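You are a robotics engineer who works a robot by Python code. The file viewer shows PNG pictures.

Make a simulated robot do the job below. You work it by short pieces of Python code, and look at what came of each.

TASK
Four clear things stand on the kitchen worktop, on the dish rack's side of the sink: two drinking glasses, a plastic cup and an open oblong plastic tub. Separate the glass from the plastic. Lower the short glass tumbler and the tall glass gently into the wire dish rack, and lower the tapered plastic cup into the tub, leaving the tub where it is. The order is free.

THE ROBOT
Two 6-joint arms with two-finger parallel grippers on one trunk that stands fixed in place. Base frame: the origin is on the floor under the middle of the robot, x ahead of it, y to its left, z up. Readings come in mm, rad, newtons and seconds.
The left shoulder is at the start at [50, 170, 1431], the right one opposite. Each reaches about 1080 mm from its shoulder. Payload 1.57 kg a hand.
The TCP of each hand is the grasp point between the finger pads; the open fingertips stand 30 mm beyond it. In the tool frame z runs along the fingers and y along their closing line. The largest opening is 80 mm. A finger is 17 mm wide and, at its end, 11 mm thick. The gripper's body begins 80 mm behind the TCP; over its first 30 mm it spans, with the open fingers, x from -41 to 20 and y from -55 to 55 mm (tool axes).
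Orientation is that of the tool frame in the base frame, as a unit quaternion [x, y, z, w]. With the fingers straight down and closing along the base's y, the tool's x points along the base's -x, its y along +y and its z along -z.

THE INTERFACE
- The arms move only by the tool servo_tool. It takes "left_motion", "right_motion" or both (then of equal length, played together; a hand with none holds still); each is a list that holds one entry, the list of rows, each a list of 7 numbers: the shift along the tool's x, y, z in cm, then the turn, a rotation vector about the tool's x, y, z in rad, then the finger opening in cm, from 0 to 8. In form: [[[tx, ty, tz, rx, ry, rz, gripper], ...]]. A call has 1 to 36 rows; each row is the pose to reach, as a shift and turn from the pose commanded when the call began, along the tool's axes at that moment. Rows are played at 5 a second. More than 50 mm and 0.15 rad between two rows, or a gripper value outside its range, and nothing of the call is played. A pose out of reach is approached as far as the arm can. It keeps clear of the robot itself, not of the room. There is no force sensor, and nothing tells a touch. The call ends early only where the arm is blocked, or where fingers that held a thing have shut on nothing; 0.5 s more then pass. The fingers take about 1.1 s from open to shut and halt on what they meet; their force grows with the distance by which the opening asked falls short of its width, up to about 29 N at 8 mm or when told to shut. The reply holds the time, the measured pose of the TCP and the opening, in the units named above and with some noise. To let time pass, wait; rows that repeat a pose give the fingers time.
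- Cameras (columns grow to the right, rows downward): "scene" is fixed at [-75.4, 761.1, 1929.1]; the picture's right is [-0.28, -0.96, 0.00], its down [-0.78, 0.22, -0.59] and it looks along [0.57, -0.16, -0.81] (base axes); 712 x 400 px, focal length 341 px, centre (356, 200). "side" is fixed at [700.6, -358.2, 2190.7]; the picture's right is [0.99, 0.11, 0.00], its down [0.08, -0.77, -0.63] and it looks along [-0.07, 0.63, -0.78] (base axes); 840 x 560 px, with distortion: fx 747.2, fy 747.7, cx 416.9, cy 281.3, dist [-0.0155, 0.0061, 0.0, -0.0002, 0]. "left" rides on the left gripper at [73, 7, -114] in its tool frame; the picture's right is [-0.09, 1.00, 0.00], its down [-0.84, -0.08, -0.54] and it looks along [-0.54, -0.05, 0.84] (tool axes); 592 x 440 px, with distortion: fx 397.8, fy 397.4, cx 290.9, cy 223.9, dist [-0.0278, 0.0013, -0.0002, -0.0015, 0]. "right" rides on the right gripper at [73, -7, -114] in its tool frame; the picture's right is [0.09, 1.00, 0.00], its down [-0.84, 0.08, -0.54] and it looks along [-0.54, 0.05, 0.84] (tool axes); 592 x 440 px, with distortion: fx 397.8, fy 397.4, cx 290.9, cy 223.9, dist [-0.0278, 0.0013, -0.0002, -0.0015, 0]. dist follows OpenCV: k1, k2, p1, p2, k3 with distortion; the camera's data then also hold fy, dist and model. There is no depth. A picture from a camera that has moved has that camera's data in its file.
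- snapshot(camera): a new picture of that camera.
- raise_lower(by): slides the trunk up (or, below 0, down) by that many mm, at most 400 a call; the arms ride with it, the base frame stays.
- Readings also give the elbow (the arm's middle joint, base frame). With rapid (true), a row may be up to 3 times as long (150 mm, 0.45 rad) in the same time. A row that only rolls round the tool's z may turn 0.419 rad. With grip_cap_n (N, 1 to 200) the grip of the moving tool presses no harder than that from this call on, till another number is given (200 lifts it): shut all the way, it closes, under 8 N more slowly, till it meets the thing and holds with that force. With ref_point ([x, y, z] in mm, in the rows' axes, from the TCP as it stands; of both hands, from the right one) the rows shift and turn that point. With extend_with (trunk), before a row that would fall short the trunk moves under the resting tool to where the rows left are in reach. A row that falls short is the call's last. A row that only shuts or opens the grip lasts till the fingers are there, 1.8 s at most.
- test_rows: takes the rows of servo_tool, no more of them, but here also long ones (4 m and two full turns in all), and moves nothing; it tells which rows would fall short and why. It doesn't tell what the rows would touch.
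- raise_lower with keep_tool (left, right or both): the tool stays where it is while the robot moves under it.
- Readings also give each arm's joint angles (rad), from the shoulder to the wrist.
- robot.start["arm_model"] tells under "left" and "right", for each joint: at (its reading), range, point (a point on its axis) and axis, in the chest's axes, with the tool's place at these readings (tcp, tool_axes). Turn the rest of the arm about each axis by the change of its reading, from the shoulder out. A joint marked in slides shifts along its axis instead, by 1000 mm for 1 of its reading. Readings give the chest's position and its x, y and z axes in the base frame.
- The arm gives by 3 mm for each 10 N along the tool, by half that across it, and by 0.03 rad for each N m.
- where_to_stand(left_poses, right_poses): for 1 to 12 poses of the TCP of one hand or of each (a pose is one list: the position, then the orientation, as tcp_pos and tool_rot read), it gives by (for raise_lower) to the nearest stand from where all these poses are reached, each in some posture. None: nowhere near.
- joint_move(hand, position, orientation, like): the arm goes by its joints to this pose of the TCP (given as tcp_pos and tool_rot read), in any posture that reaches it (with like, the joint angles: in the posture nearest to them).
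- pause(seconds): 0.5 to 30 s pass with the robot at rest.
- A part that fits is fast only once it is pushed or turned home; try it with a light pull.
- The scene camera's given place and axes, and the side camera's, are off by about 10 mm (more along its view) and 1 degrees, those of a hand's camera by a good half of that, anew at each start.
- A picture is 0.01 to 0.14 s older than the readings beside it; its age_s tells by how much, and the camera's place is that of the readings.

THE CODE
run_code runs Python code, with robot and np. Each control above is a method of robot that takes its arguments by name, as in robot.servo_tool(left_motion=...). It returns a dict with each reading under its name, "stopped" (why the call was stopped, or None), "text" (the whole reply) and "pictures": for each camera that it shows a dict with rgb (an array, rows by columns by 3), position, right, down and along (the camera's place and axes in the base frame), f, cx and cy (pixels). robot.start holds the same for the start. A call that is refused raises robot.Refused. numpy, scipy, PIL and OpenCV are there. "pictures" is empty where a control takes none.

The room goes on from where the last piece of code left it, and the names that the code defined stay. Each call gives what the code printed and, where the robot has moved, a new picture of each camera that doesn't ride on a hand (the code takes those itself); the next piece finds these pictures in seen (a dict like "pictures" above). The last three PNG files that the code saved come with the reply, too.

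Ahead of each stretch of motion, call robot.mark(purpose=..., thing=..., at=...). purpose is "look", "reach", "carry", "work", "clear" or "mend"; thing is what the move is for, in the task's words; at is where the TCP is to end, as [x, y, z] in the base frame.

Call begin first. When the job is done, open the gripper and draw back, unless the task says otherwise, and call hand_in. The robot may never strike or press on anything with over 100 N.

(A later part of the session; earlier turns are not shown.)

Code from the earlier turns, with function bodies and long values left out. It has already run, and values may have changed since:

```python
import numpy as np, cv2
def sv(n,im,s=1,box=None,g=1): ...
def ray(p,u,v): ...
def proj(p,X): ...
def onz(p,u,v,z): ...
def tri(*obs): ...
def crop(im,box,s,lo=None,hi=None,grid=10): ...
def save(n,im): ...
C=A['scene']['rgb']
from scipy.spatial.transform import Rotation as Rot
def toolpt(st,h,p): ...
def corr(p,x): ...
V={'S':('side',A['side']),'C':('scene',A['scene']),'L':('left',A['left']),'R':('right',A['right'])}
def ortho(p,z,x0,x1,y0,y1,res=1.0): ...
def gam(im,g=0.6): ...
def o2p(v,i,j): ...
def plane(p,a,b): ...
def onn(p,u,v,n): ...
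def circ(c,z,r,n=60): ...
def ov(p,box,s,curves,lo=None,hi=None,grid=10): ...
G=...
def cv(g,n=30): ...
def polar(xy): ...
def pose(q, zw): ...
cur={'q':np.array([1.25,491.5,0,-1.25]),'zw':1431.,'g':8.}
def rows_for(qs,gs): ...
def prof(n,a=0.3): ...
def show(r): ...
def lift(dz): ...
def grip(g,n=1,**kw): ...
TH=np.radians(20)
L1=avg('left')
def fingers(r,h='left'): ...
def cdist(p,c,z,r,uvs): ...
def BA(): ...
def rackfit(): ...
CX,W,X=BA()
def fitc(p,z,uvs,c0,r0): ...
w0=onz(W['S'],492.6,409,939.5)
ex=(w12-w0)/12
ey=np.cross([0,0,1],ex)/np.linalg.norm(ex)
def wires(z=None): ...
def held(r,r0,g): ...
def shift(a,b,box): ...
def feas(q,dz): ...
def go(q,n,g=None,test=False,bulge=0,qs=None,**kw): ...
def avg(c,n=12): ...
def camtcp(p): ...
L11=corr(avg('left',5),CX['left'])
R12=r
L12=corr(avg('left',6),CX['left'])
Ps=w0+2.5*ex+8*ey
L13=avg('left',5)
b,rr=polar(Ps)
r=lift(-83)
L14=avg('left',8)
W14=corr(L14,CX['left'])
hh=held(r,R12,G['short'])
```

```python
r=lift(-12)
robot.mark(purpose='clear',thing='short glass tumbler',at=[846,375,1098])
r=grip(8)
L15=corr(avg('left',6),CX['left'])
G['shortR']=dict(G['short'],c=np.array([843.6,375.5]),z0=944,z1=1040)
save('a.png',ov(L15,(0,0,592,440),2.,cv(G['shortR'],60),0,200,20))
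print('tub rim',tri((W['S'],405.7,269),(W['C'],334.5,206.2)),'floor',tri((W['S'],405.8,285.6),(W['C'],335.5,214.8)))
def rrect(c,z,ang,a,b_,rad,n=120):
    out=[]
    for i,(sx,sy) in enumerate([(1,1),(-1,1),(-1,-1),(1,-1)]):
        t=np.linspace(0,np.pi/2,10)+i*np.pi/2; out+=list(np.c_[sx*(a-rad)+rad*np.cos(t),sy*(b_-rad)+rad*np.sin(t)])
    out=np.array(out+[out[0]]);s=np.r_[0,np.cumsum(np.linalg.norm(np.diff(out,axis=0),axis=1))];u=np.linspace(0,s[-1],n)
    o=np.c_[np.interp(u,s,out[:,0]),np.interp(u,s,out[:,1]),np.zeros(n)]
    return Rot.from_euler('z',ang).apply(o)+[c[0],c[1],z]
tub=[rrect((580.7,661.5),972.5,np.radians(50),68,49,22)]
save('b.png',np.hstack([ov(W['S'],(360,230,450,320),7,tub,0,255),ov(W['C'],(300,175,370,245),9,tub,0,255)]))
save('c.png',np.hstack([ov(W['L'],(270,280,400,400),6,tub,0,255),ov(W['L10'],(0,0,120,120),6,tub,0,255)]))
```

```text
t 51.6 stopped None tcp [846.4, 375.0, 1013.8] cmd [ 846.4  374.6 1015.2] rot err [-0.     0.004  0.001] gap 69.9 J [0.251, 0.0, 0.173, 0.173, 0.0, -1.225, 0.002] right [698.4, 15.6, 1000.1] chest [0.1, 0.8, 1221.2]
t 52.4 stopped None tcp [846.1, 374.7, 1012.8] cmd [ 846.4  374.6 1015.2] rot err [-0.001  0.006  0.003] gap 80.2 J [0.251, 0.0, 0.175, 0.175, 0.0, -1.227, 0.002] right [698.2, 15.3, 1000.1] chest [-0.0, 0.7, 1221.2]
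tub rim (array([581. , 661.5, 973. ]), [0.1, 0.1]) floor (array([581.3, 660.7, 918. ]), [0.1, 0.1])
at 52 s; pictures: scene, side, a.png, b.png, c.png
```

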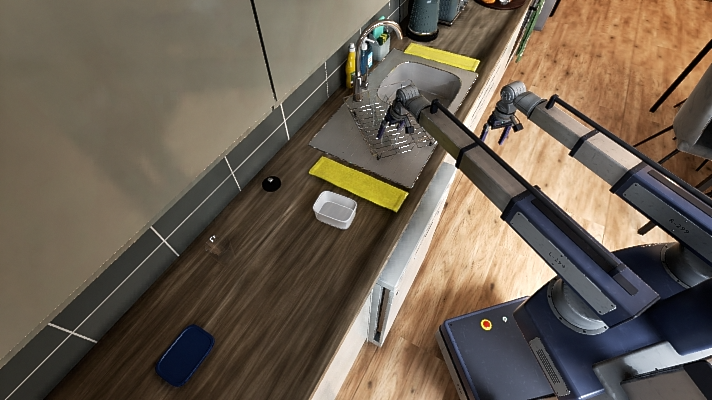

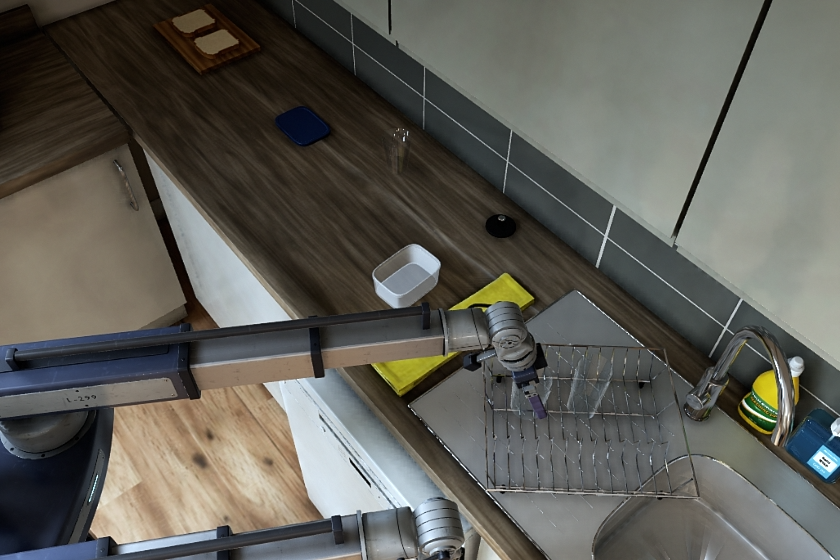

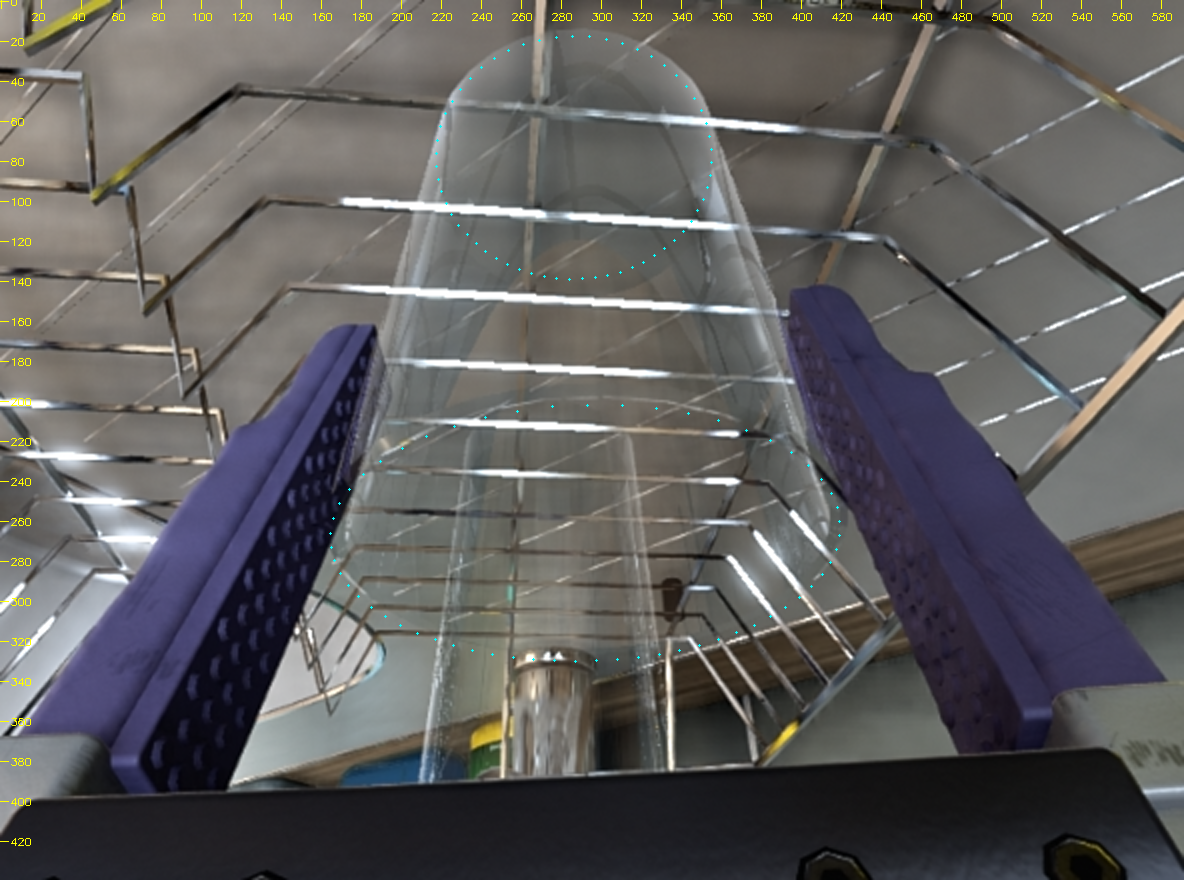

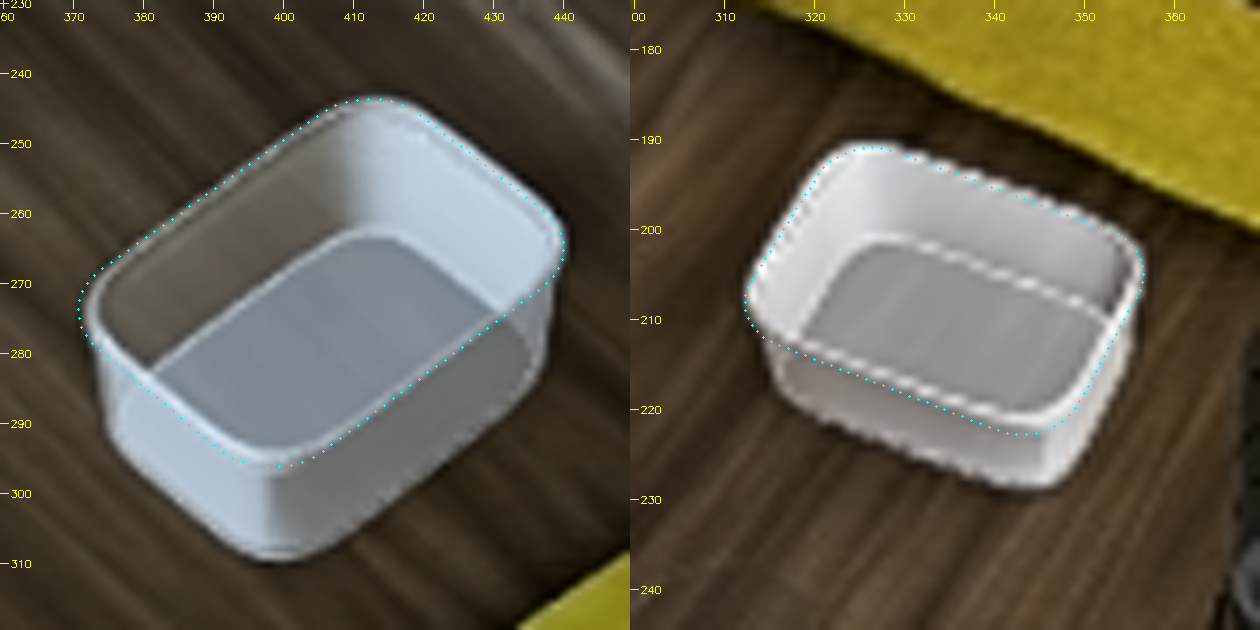

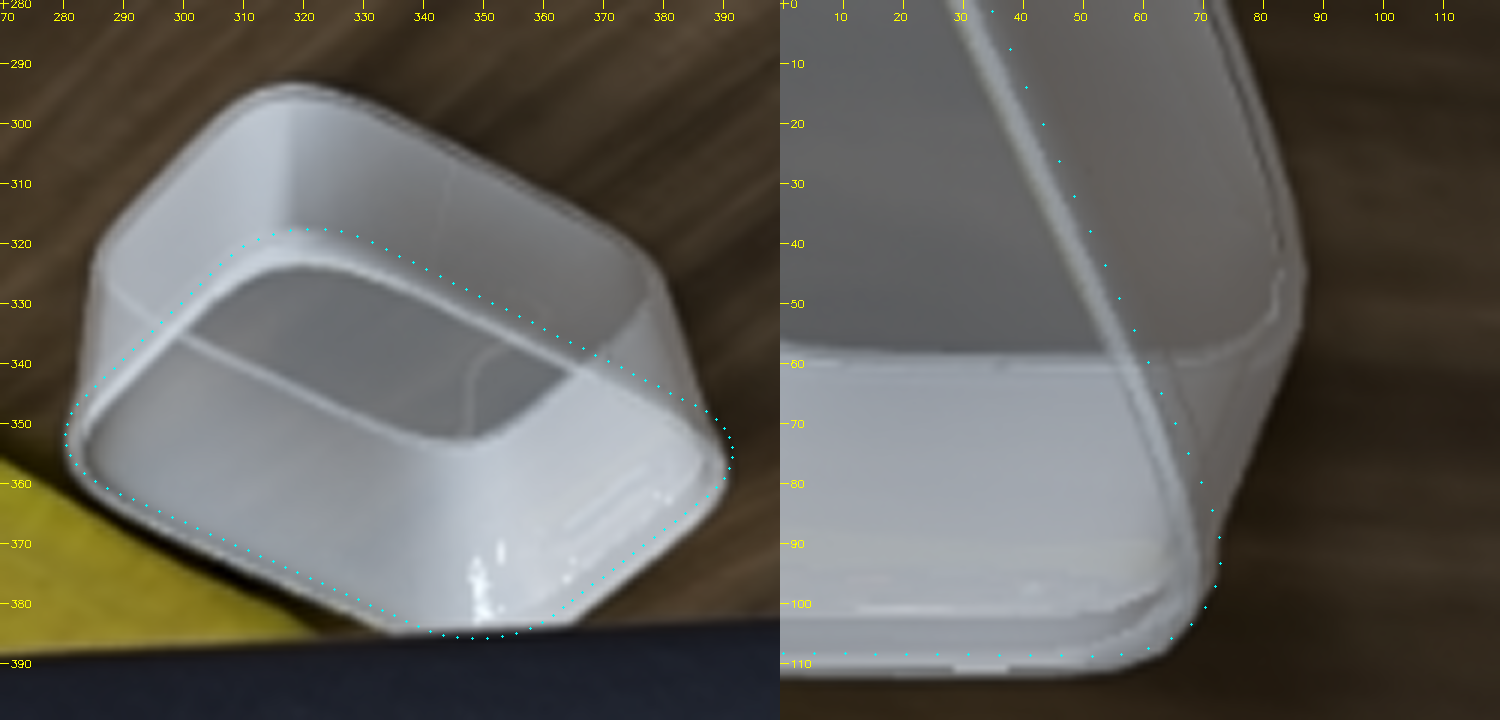

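```python
r=lift(80)
TC=np.radians(31)
b,rr=polar(G['cup']['c']);print(b,rr)
robot.mark(purpose='reach',thing='tapered plastic cup',at=[514,1040,1009])
r=go([b,rr-90,TC,0],22,bulge=-30)
assert not r['stopped']
r=lift(round(1009-r['left_tcp_pos'][2]));R16=r
L16=avg('left',12);V['L16']=('left',L16); W['L16']=corr(L16,CX['left'])
save('a.png',ov(W['L16'],(0,0,592,440),2.,cv(G['cup'],60),0,150,20))
save('b.png',crop(L16['rgb'],(200,110,400,330),6,10,120))
```

```text
t 53.9 stopped None tcp [846.7, 374.4, 1091.2] cmd [ 846.4  374.6 1095.2] rot err [-0.003  0.004  0.003] gap 80.2 J [0.251, 0.0, 0.173, 0.173, 0.0, -1.227, 0.002] right [697.7, 14.9, 1079.7] chest [1.8, 0.6, 1300.7]
1.0811011440348983 987.3353280420994
dz -2.5 step 44.9 0.053 every row is in reach
t 59.2 stopped None tcp [471.0, 960.3, 1110.3] cmd [ 472.1  961.9 1113.3] rot err [-0.003  0.006  0.001] gap 80.2 J [1.08, 0.0, 0.19, 0.19, -0.005, -1.033, 0.0] right [696.1, 15.4, 1080.1] chest [0.2, 1.1, 1299.9]
t 60.9 stopped None tcp [469.4, 959.8, 1008.5] cmd [ 472.1  961.9 1012.3] rot err [-0.003  0.006  0.001] gap 80.2 J [1.08, 0.0, 0.19, 0.19, -0.005, -1.033, 0.0] right [697.1, 14.1, 979.2] chest [0.2, 0.8, 1200.3]
at 61 s; pictures: scene, side, a.png, b.png
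```

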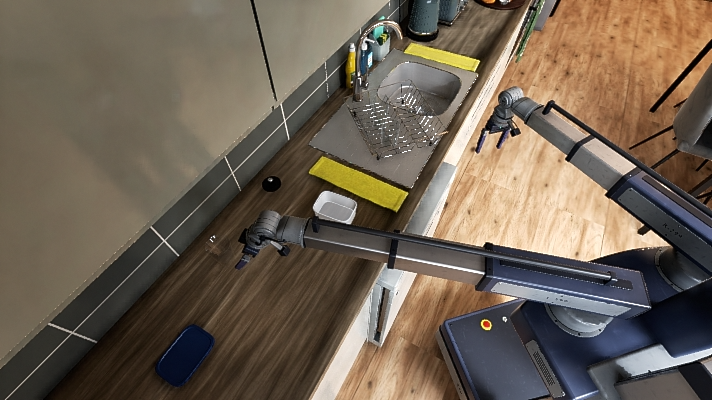

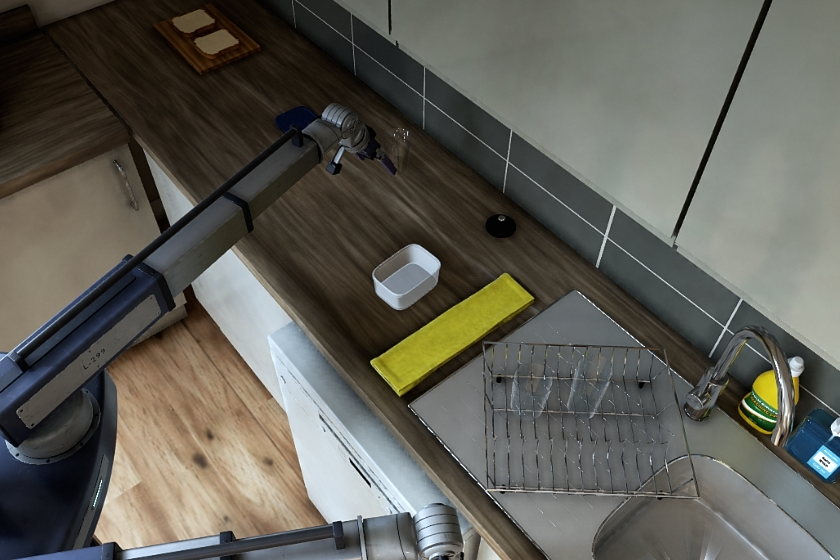

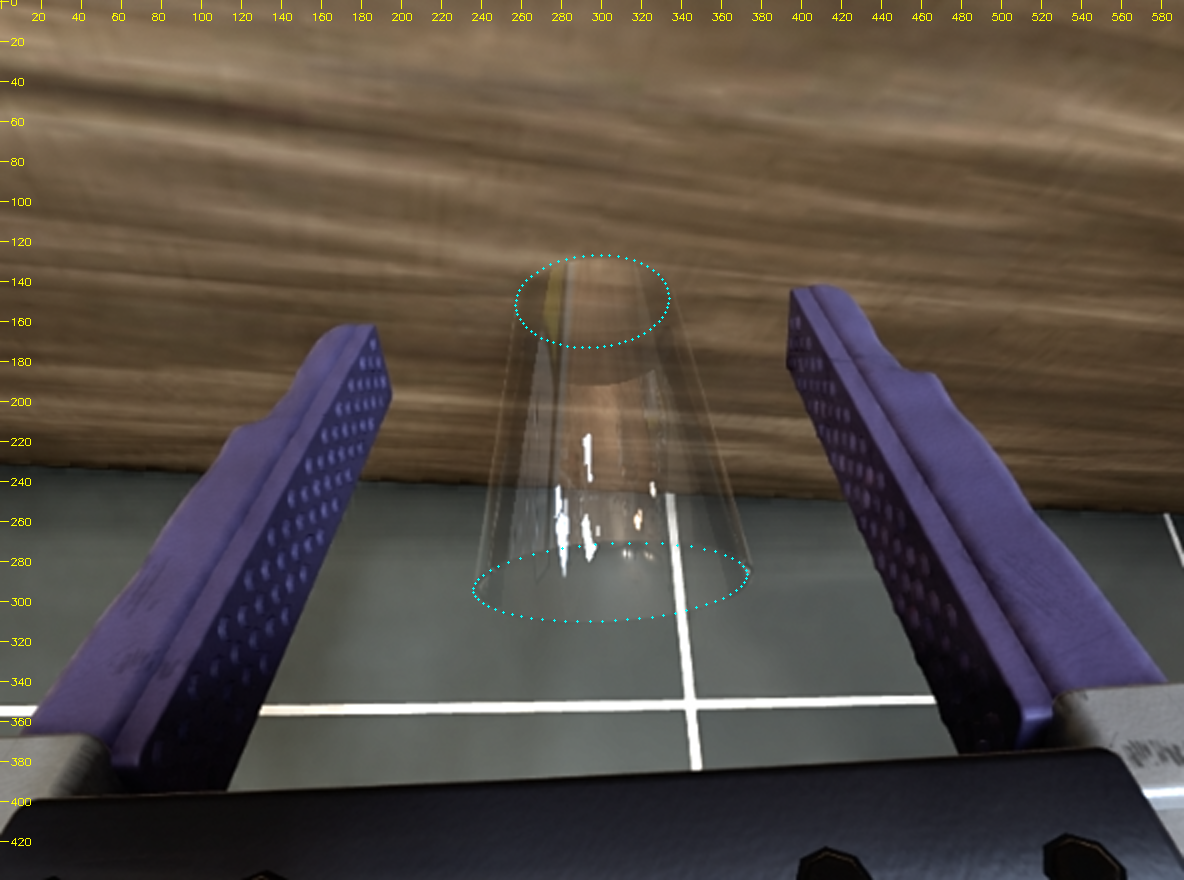

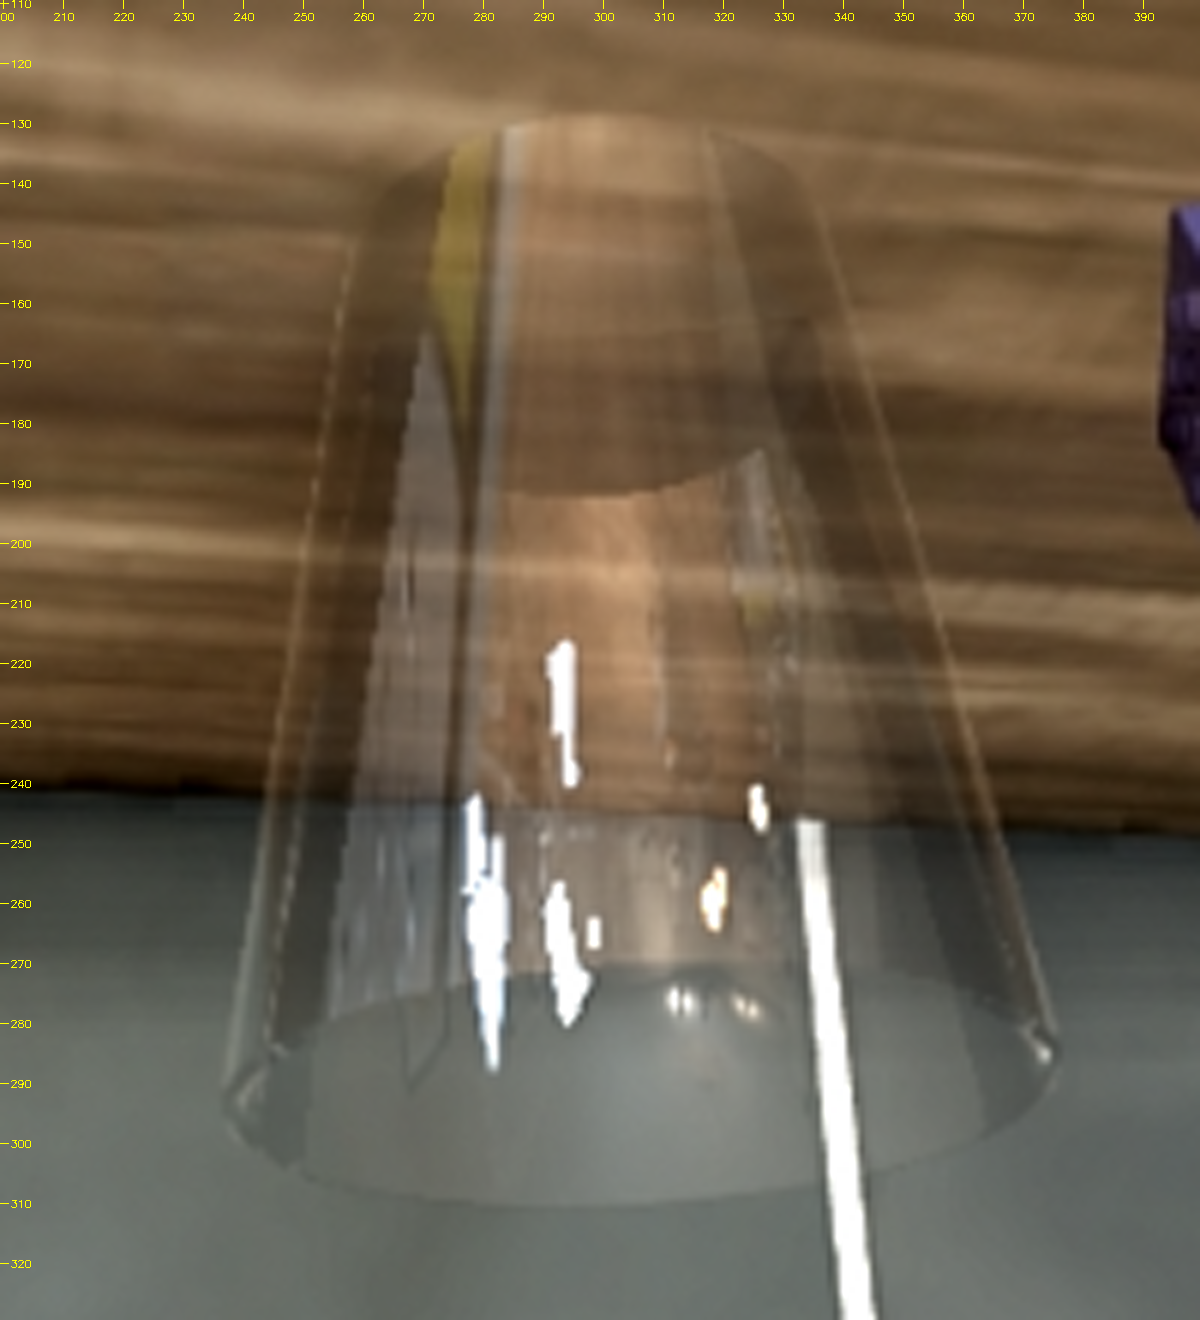

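```python
Cn=avg('scene',6)['rgb'];Sn=avg('side',6)['rgb']
def mask(p,g,k=0.7):
    m=np.zeros(p['rgb'].shape[:2],np.uint8);cv2.fillPoly(m,[proj(p,circ(g['c'],g['z1'],g['r1']*k)).round().astype(np.int32)],1);return m>0
for nm in('tall','short'):
    m=mask(W['C'],G[nm]);ref=mask(W['C'],dict(G[nm],c=G[nm]['c']+[-20,100]))
    print(nm,(C[m].mean(0)/Cn[m].mean(0)/(C[ref].mean(0)/Cn[ref].mean(0))).round(3),'taper',G[nm]['r0']/G[nm]['r1'])
I=L16['rgb']
print('cup',(I[255:275,249:253].mean((0,1))/I[255:275,225:235].mean((0,1))).round(3),(I[255:272,358:364].mean((0,1))/I[255:272,380:390].mean((0,1))).round(3),G['cup']['r0']/G['cup']['r1'])
print('cup wood',(I[175:190,258:264].mean((0,1))/I[174:189,243:249].mean((0,1))).round(3))
I=L1['rgb'];print('tall wood',(I[215:235,274:278].mean((0,1))/I[212:232,258:264].mean((0,1))).round(3))
print('cup inner floor',[ (z,np.linalg.norm(onz(W['L16'],298,192,z)[:2]-G['cup']['c']).round(1)) for z in(922,926,930,934)])
rim=[(236.3,292),(376,284),(295,310.5),(250,305),(350,303.5),(320,269.7),(260,276.5)]
print(fitc(W['L16'],G['cup']['z1'],rim,G['cup']['c'],36),camtcp(L16))
c=fitc(W['L16'],G['cup']['z1'],rim,G['cup']['c'],36)[0];bb,r2=polar(c[:2]);bt,rt=polar(camtcp(L16));print('lateral',(bb-bt)*r2,'radial',r2-rt)
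save('a.png',np.hstack([crop(L1['rgb'],(230,130,410,400),3,0,110,0),crop(L11['rgb'],(130,0,460,360),2.25,0,110,0),crop(L16['rgb'],(215,90,395,360),3,0,110,0)]))
```

```text
tall [1.011 1.032 1.03 ] taper 0.8055555555555556
short [1.055 1.023 0.915] taper 0.8342696629213483
cup [0.868 0.832 0.82 ] [0.832 0.795 0.774] 0.6721311475409836
cup wood [0.848 0.861 0.863]
tall wood [0.817 0.856 0.869]
cup inner floor [(922, np.float64(44.2)), (926, np.float64(37.4)), (930, np.float64(30.6)), (934, np.float64(23.8))]
(array([ 513.2, 1040.7,   37.4]), np.float64(0.8)) [ 470.60000144  960.22926439 1010.18055794]
lateral 0.20356104917939308 radial 91.05087344728236
at 61 s; pictures: a.png
```

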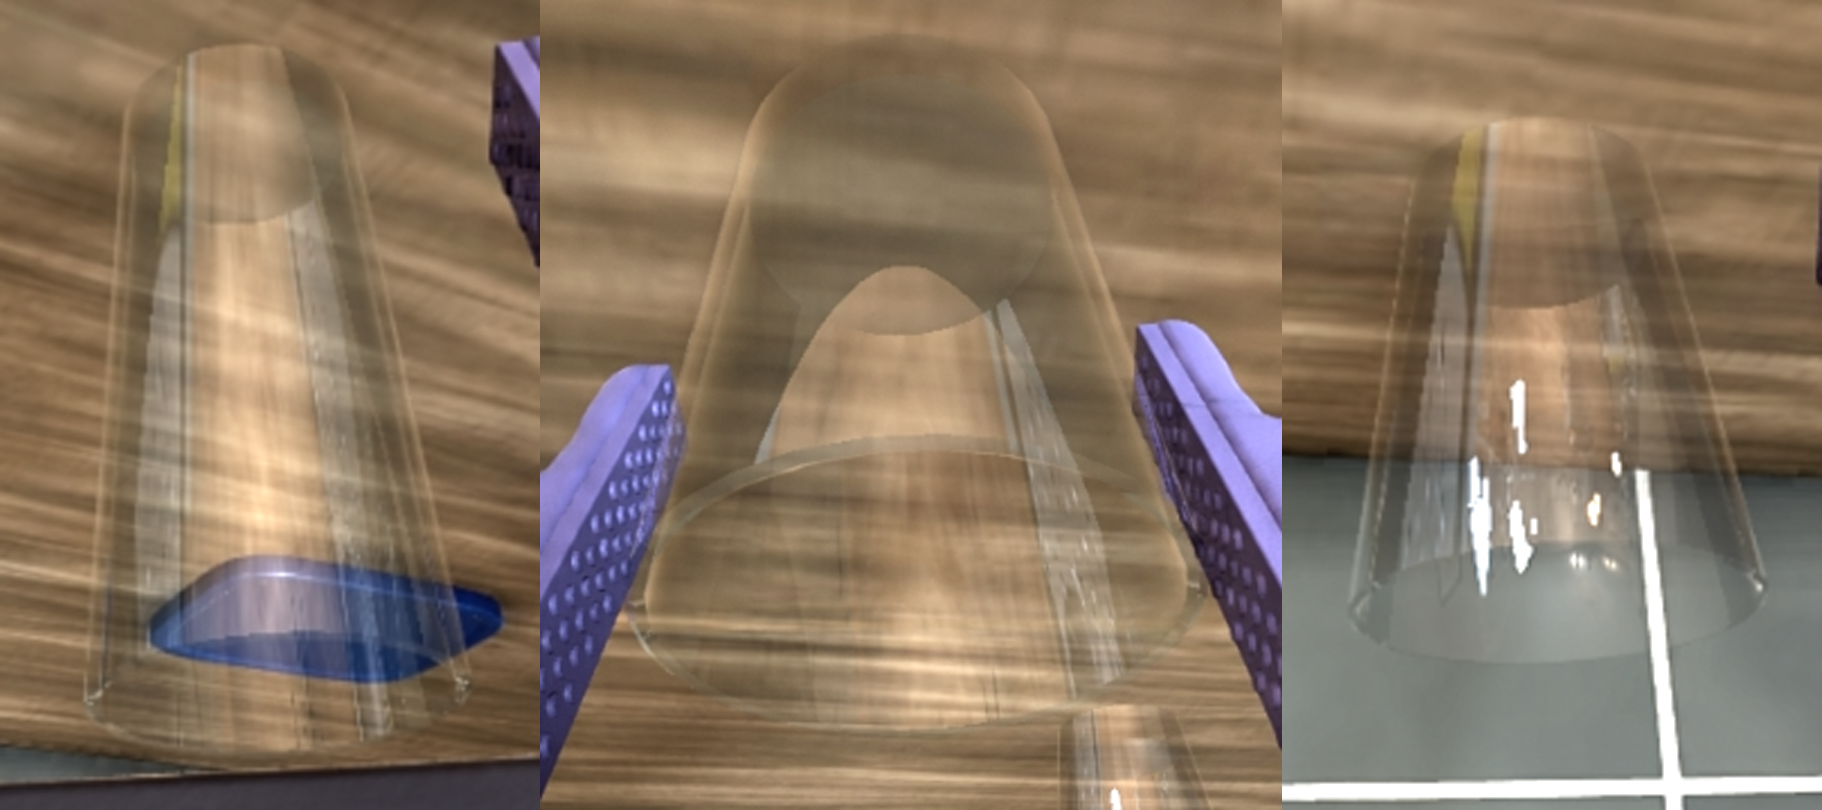

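```python
G['cup']['c']=np.array([513.5,1041.]);G['cup']['r1']=37
robot.mark(purpose='reach',thing='tapered plastic cup',at=[513,1040,1009])
r=go(cur['q']+[0,90.5,0,0],7)
L17=corr(avg('left',5),CX['left'])
assert not r['stopped']
r=grip(0);R18=r
L18=corr(avg('left',6),CX['left'])
save('a.png',np.hstack([ov(L17,(130,0,450,300),2.6,cv(G['cup'],80),0,130,20),ov(L18,(130,0,450,300),2.6,cv(G['cup'],80),0,130,20)]))
```

```text
dz -0.25 step 17.6 0.0 every row is in reach
t 62.7 stopped None tcp [511.9, 1041.3, 1009.1] cmd [ 514.6 1041.7 1012.3] rot err [-0.005  0.007 -0.002] gap 80.2 J [1.08, 0.0, 0.236, 0.236, -0.005, -1.037, 0.0] right [697.3, 14.2, 979.1] chest [0.4, 1.1, 1200.3]
t 63.9 stopped None tcp [512.1, 1041.2, 1009.0] cmd [ 514.6 1041.7 1012.3] rot err [-0.006  0.009 -0.   ] gap 71.6 J [1.08, 0.0, 0.236, 0.236, -0.005, -1.038, 0.0] right [697.2, 14.2, 979.1] chest [0.3, 0.9, 1200.3]
at 64 s; pictures: scene, side, a.png
```

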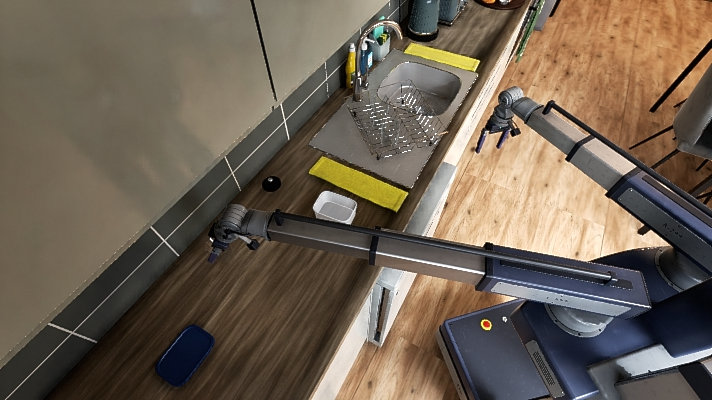

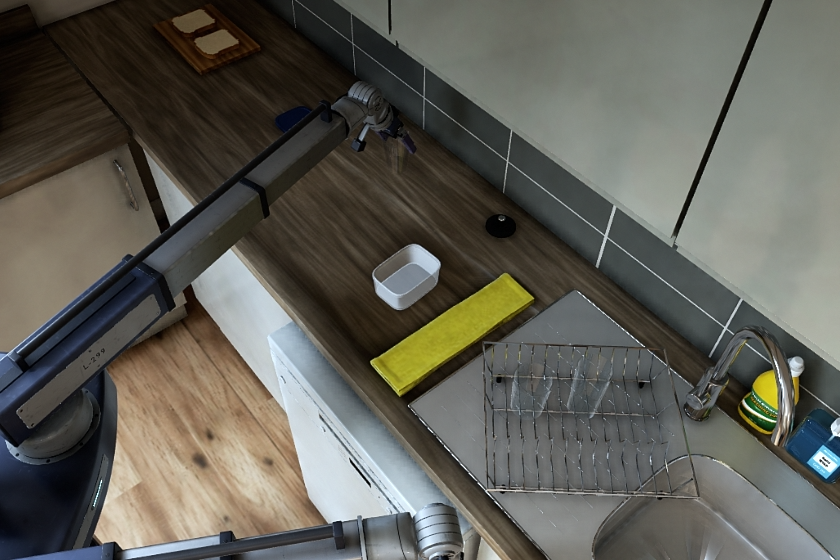

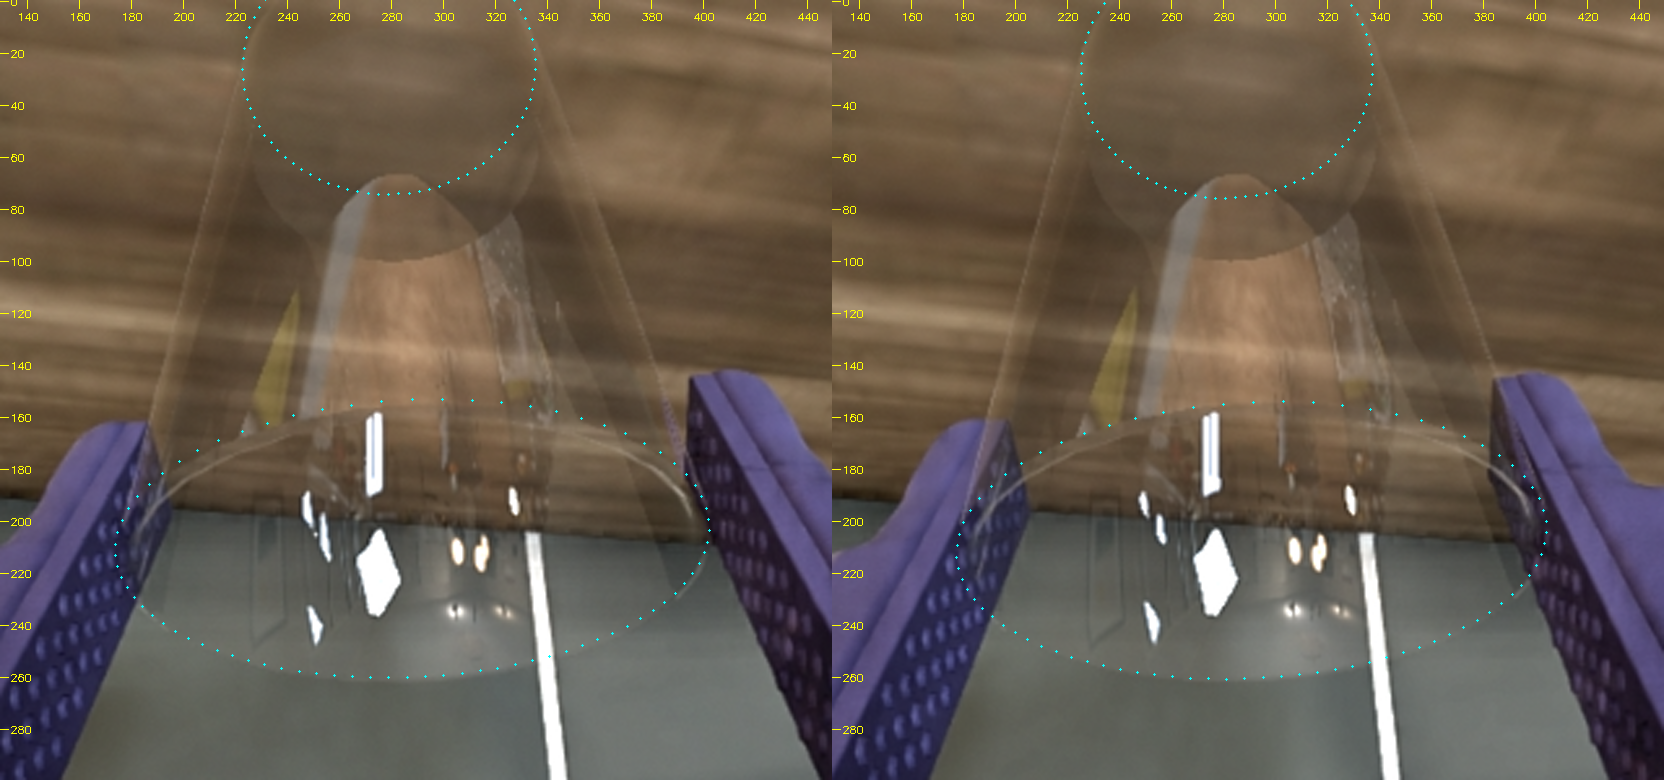

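```python
Pc=np.array([581.5,662.3])
robot.mark(purpose='carry',thing='tapered plastic cup',at=[581,662,1011])
r=lift(85)
assert not r['stopped'] and r['left_finger_gap']>69
b,rr=polar(Pc)
r=go([b-0.001,rr+0.5,TC,0],14);R19=r
L19=avg('left',8);W19=corr(L19,CX['left'])
hh=held(r,R18,G['cup']);print([h[:-1].mean(0).round(1) for h in hh])
tub=[rrect(Pc,974.3,np.radians(50),67,47.5,22)]
save('a.png',ov(W19,(0,0,592,440),2.5,hh+tub,0,200,20))
save('b.png',np.hstack([ov(corr(avg('side',4),CX['side']),(350,190,460,320),6,hh+tub,0,200,10),ov(corr(avg('scene',4),CX['scene']),(290,160,380,246),9,hh+tub,0,200,10)[:774]][:1]))
```

```text
t 65.4 stopped None tcp [512.9, 1040.9, 1094.2] cmd [ 514.6 1041.7 1097.3] rot err [-0.006  0.005 -0.003] gap 71.6 J [1.08, 0.0, 0.236, 0.236, -0.002, -1.035, 0.0] right [698.5, 15.2, 1063.6] chest [0.5, 1.9, 1285.1]
dz -0.75 step 39.4 0.033 every row is in reach
t 68.9 stopped None tcp [582.1, 660.0, 1095.6] cmd [ 582.4  662.1 1097.3] rot err [-0.004  0.007  0.003] gap 71.6 J [0.744, 0.0, 0.105, 0.105, -0.007, -1.035, 0.009] right [697.0, 14.7, 1065.4] chest [0.9, 1.9, 1284.3]
[array([ 583.7,  659.3, 1005. ]), array([ 583.3,  659.4, 1098.4])]
at 69 s; pictures: scene, side, a.png, b.png
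```

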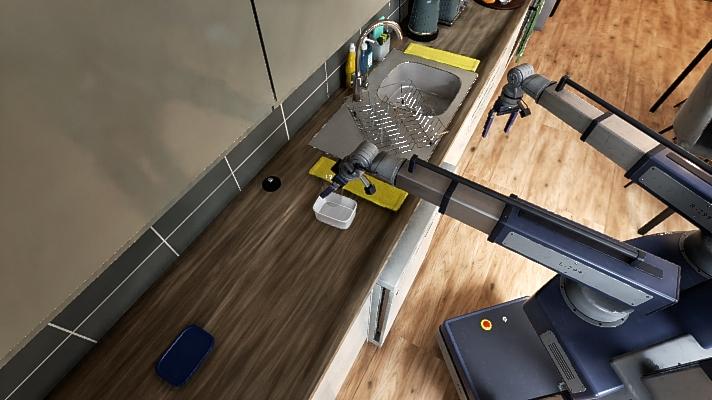

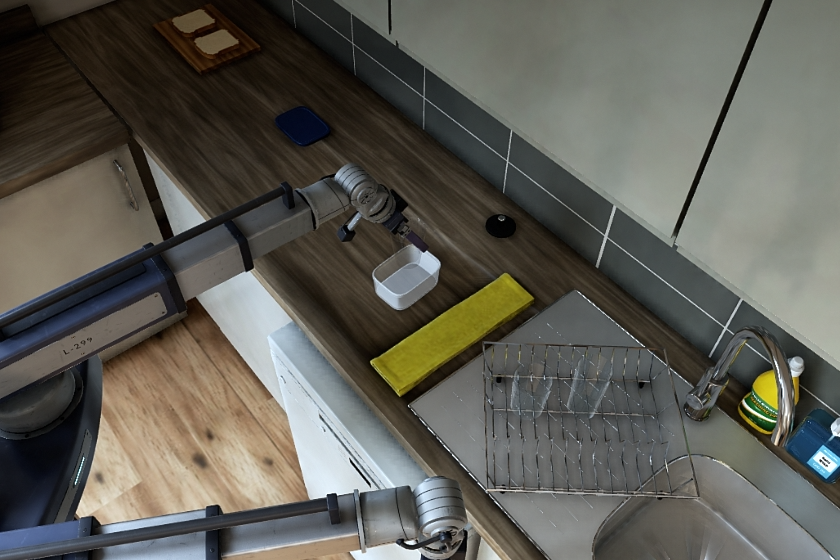

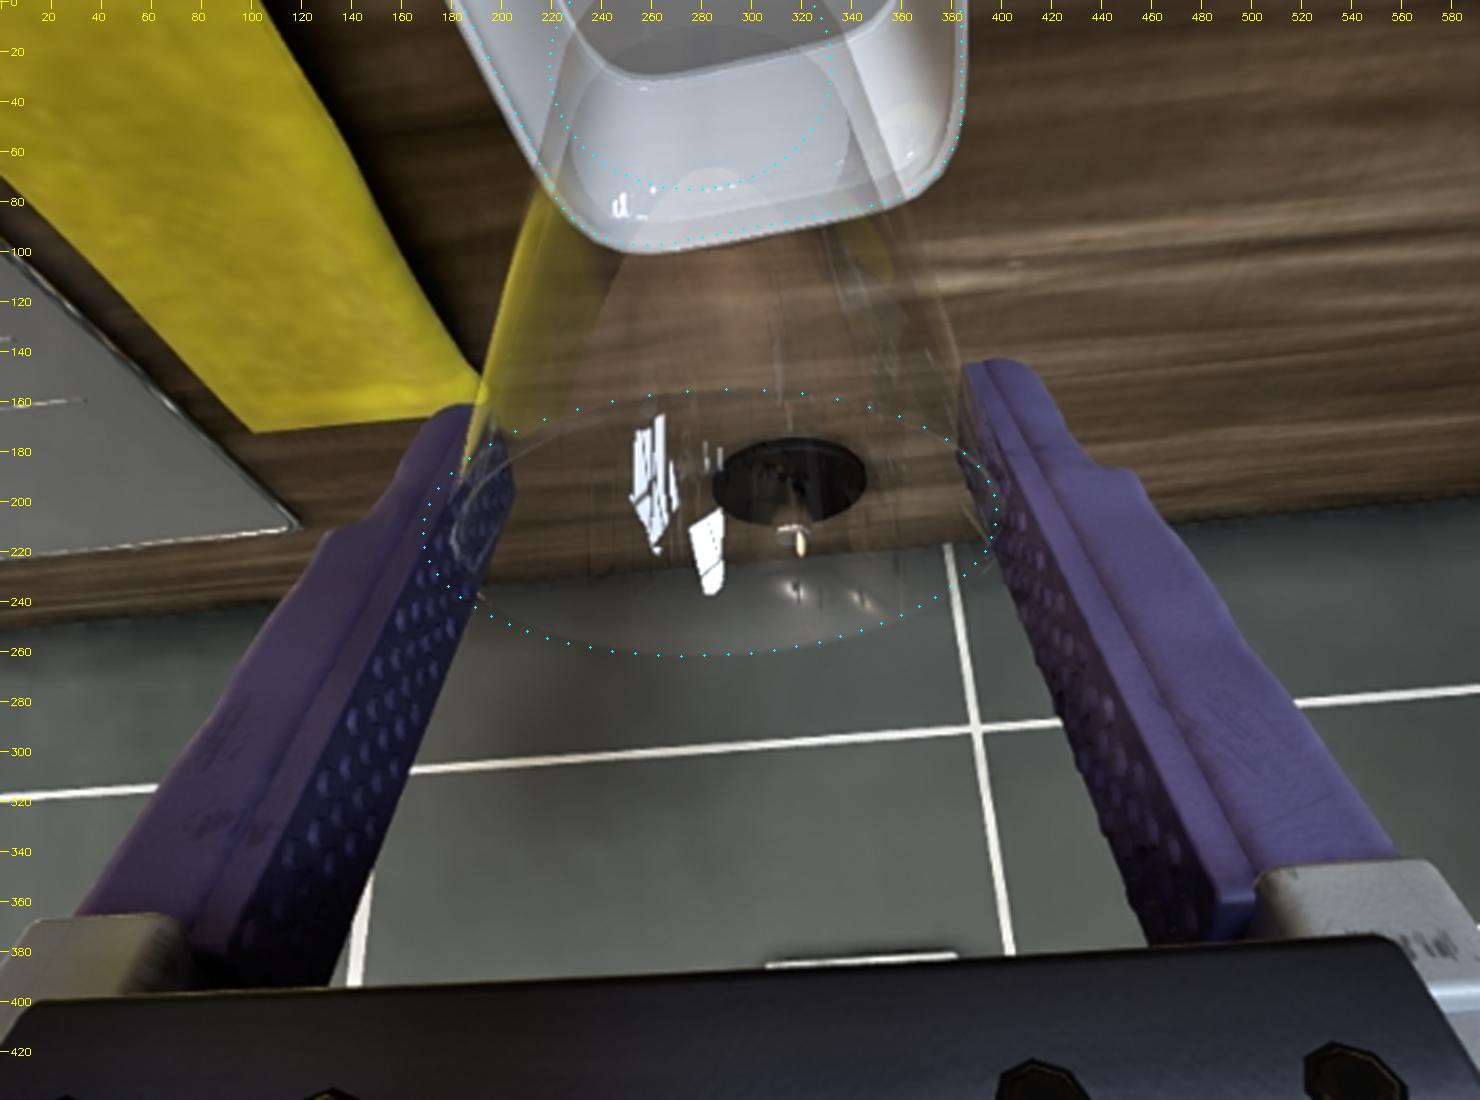

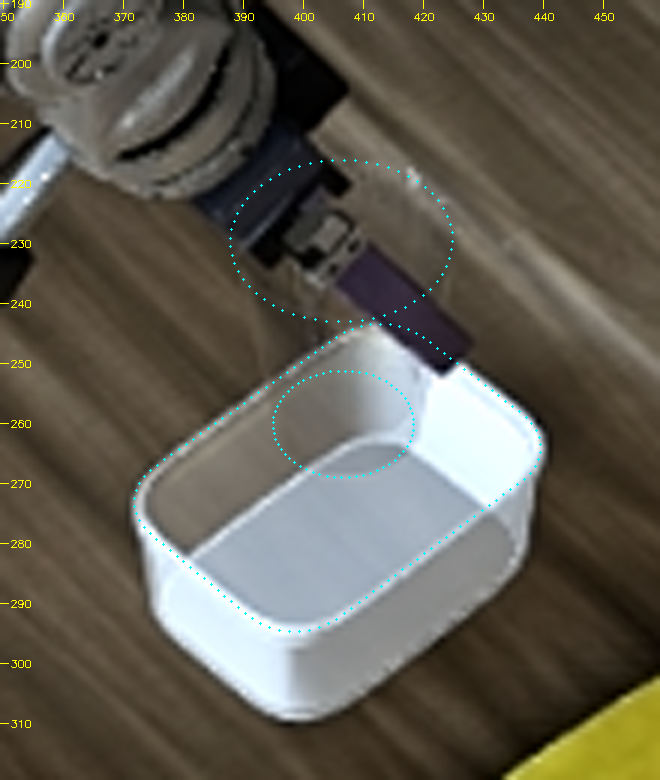

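```python
r=lift(-73)
assert not r['stopped']
L20=avg('left',6)
r=lift(-11)
L21=avg('left',6)
a_,b_=L20['rgb'].mean(2),L21['rgb'].mean(2)
hh=held(r,R18,G['cup']);print([h[:-1].mean(0).round(1) for h in hh])
save('a.png',ov(corr(L21,CX['left']),(0,0,592,440),2.2,hh+tub,0,200,20))
save('b.png',crop(np.dstack([a_,b_,b_]),(100,0,480,300),3,10,190,20))
```

```text
t 70.3 stopped None tcp [581.7, 660.4, 1021.5] cmd [ 582.4  662.1 1024.3] rot err [-0.002  0.005  0.004] gap 71.6 J [0.744, 0.0, 0.105, 0.105, -0.007, -1.033, 0.009] right [696.5, 15.1, 990.2] chest [-0.3, 1.3, 1211.4]
t 71.1 stopped None tcp [581.4, 660.2, 1011.8] cmd [ 582.4  662.1 1013.3] rot err [0.    0.006 0.005] gap 71.6 J [0.742, 0.0, 0.105, 0.105, -0.009, -1.033, 0.01] right [697.3, 13.7, 982.0] chest [0.3, 1.1, 1201.7]
[array([583.1, 659.9, 921.2]), array([ 582.6,  659.5, 1014.6])]
at 71 s; pictures: scene, side, a.png, b.png
```

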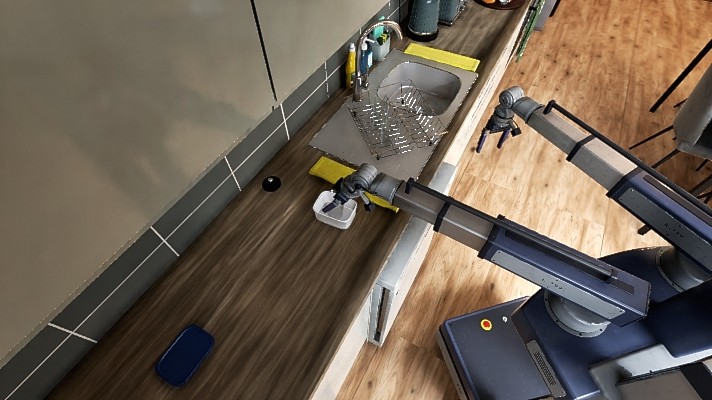

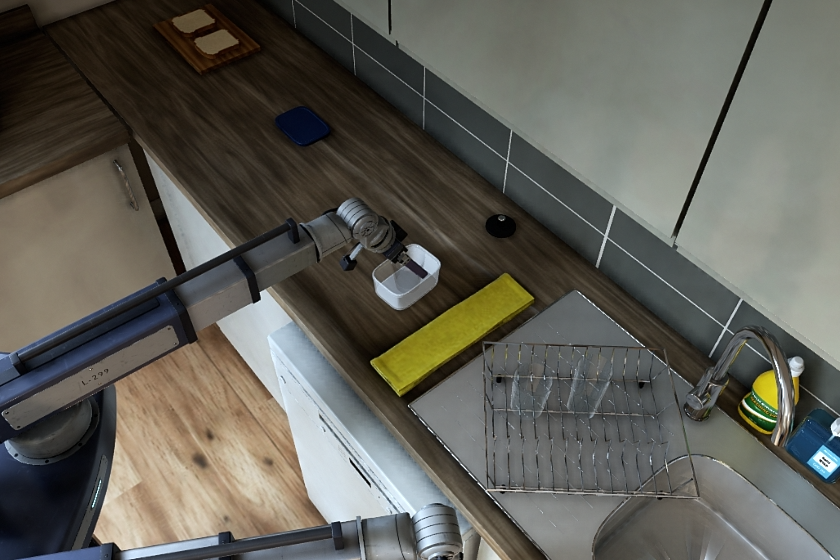

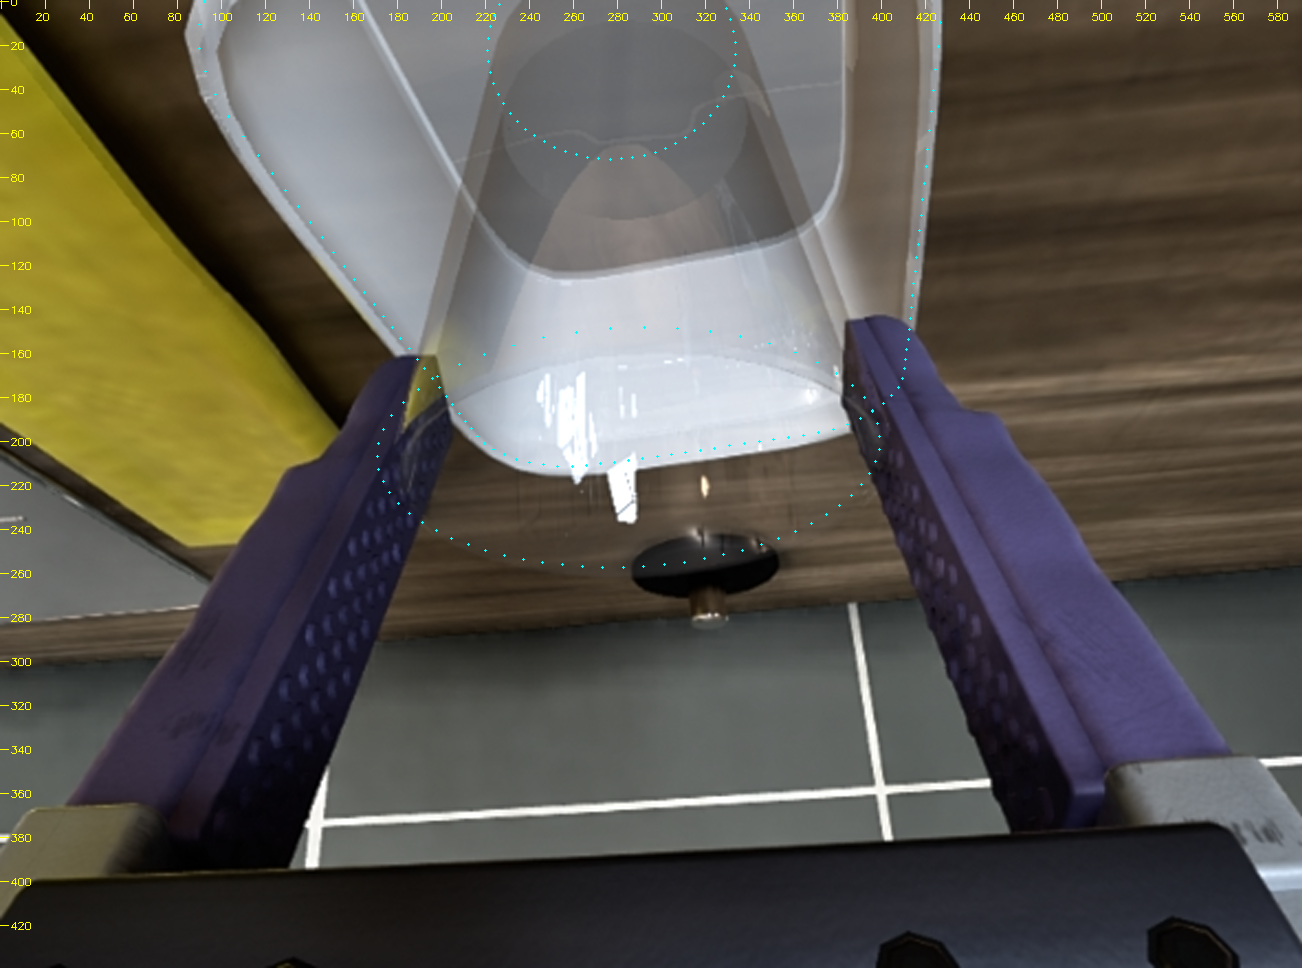

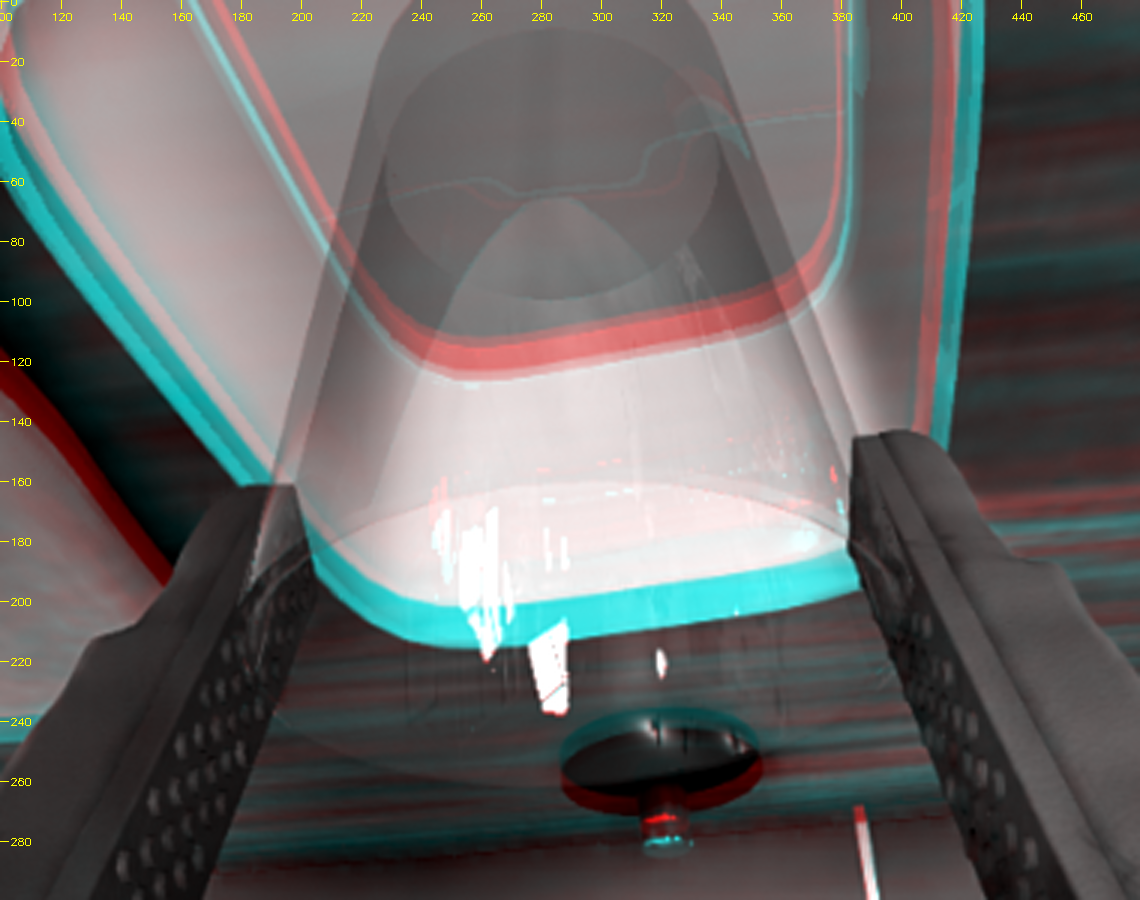

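```python
robot.mark(purpose='clear',thing='tapered plastic cup',at=[581,661,1171])
r=grip(8)
assert r['left_finger_gap']>79
L22=avg('left',4)
save('a.png',ov(corr(L22,CX['left']),(0,0,592,440),2,hh+tub,0,200,20))
```

```text
t 71.9 stopped None tcp [581.8, 660.7, 1011.2] cmd [ 582.4  662.1 1013.3] rot err [-0.002  0.005  0.006] gap 80.2 J [0.744, 0.0, 0.105, 0.105, -0.007, -1.035, 0.01] right [696.8, 13.3, 980.5] chest [0.3, 0.4, 1201.0]
at 72 s; pictures: scene, side, a.png
```

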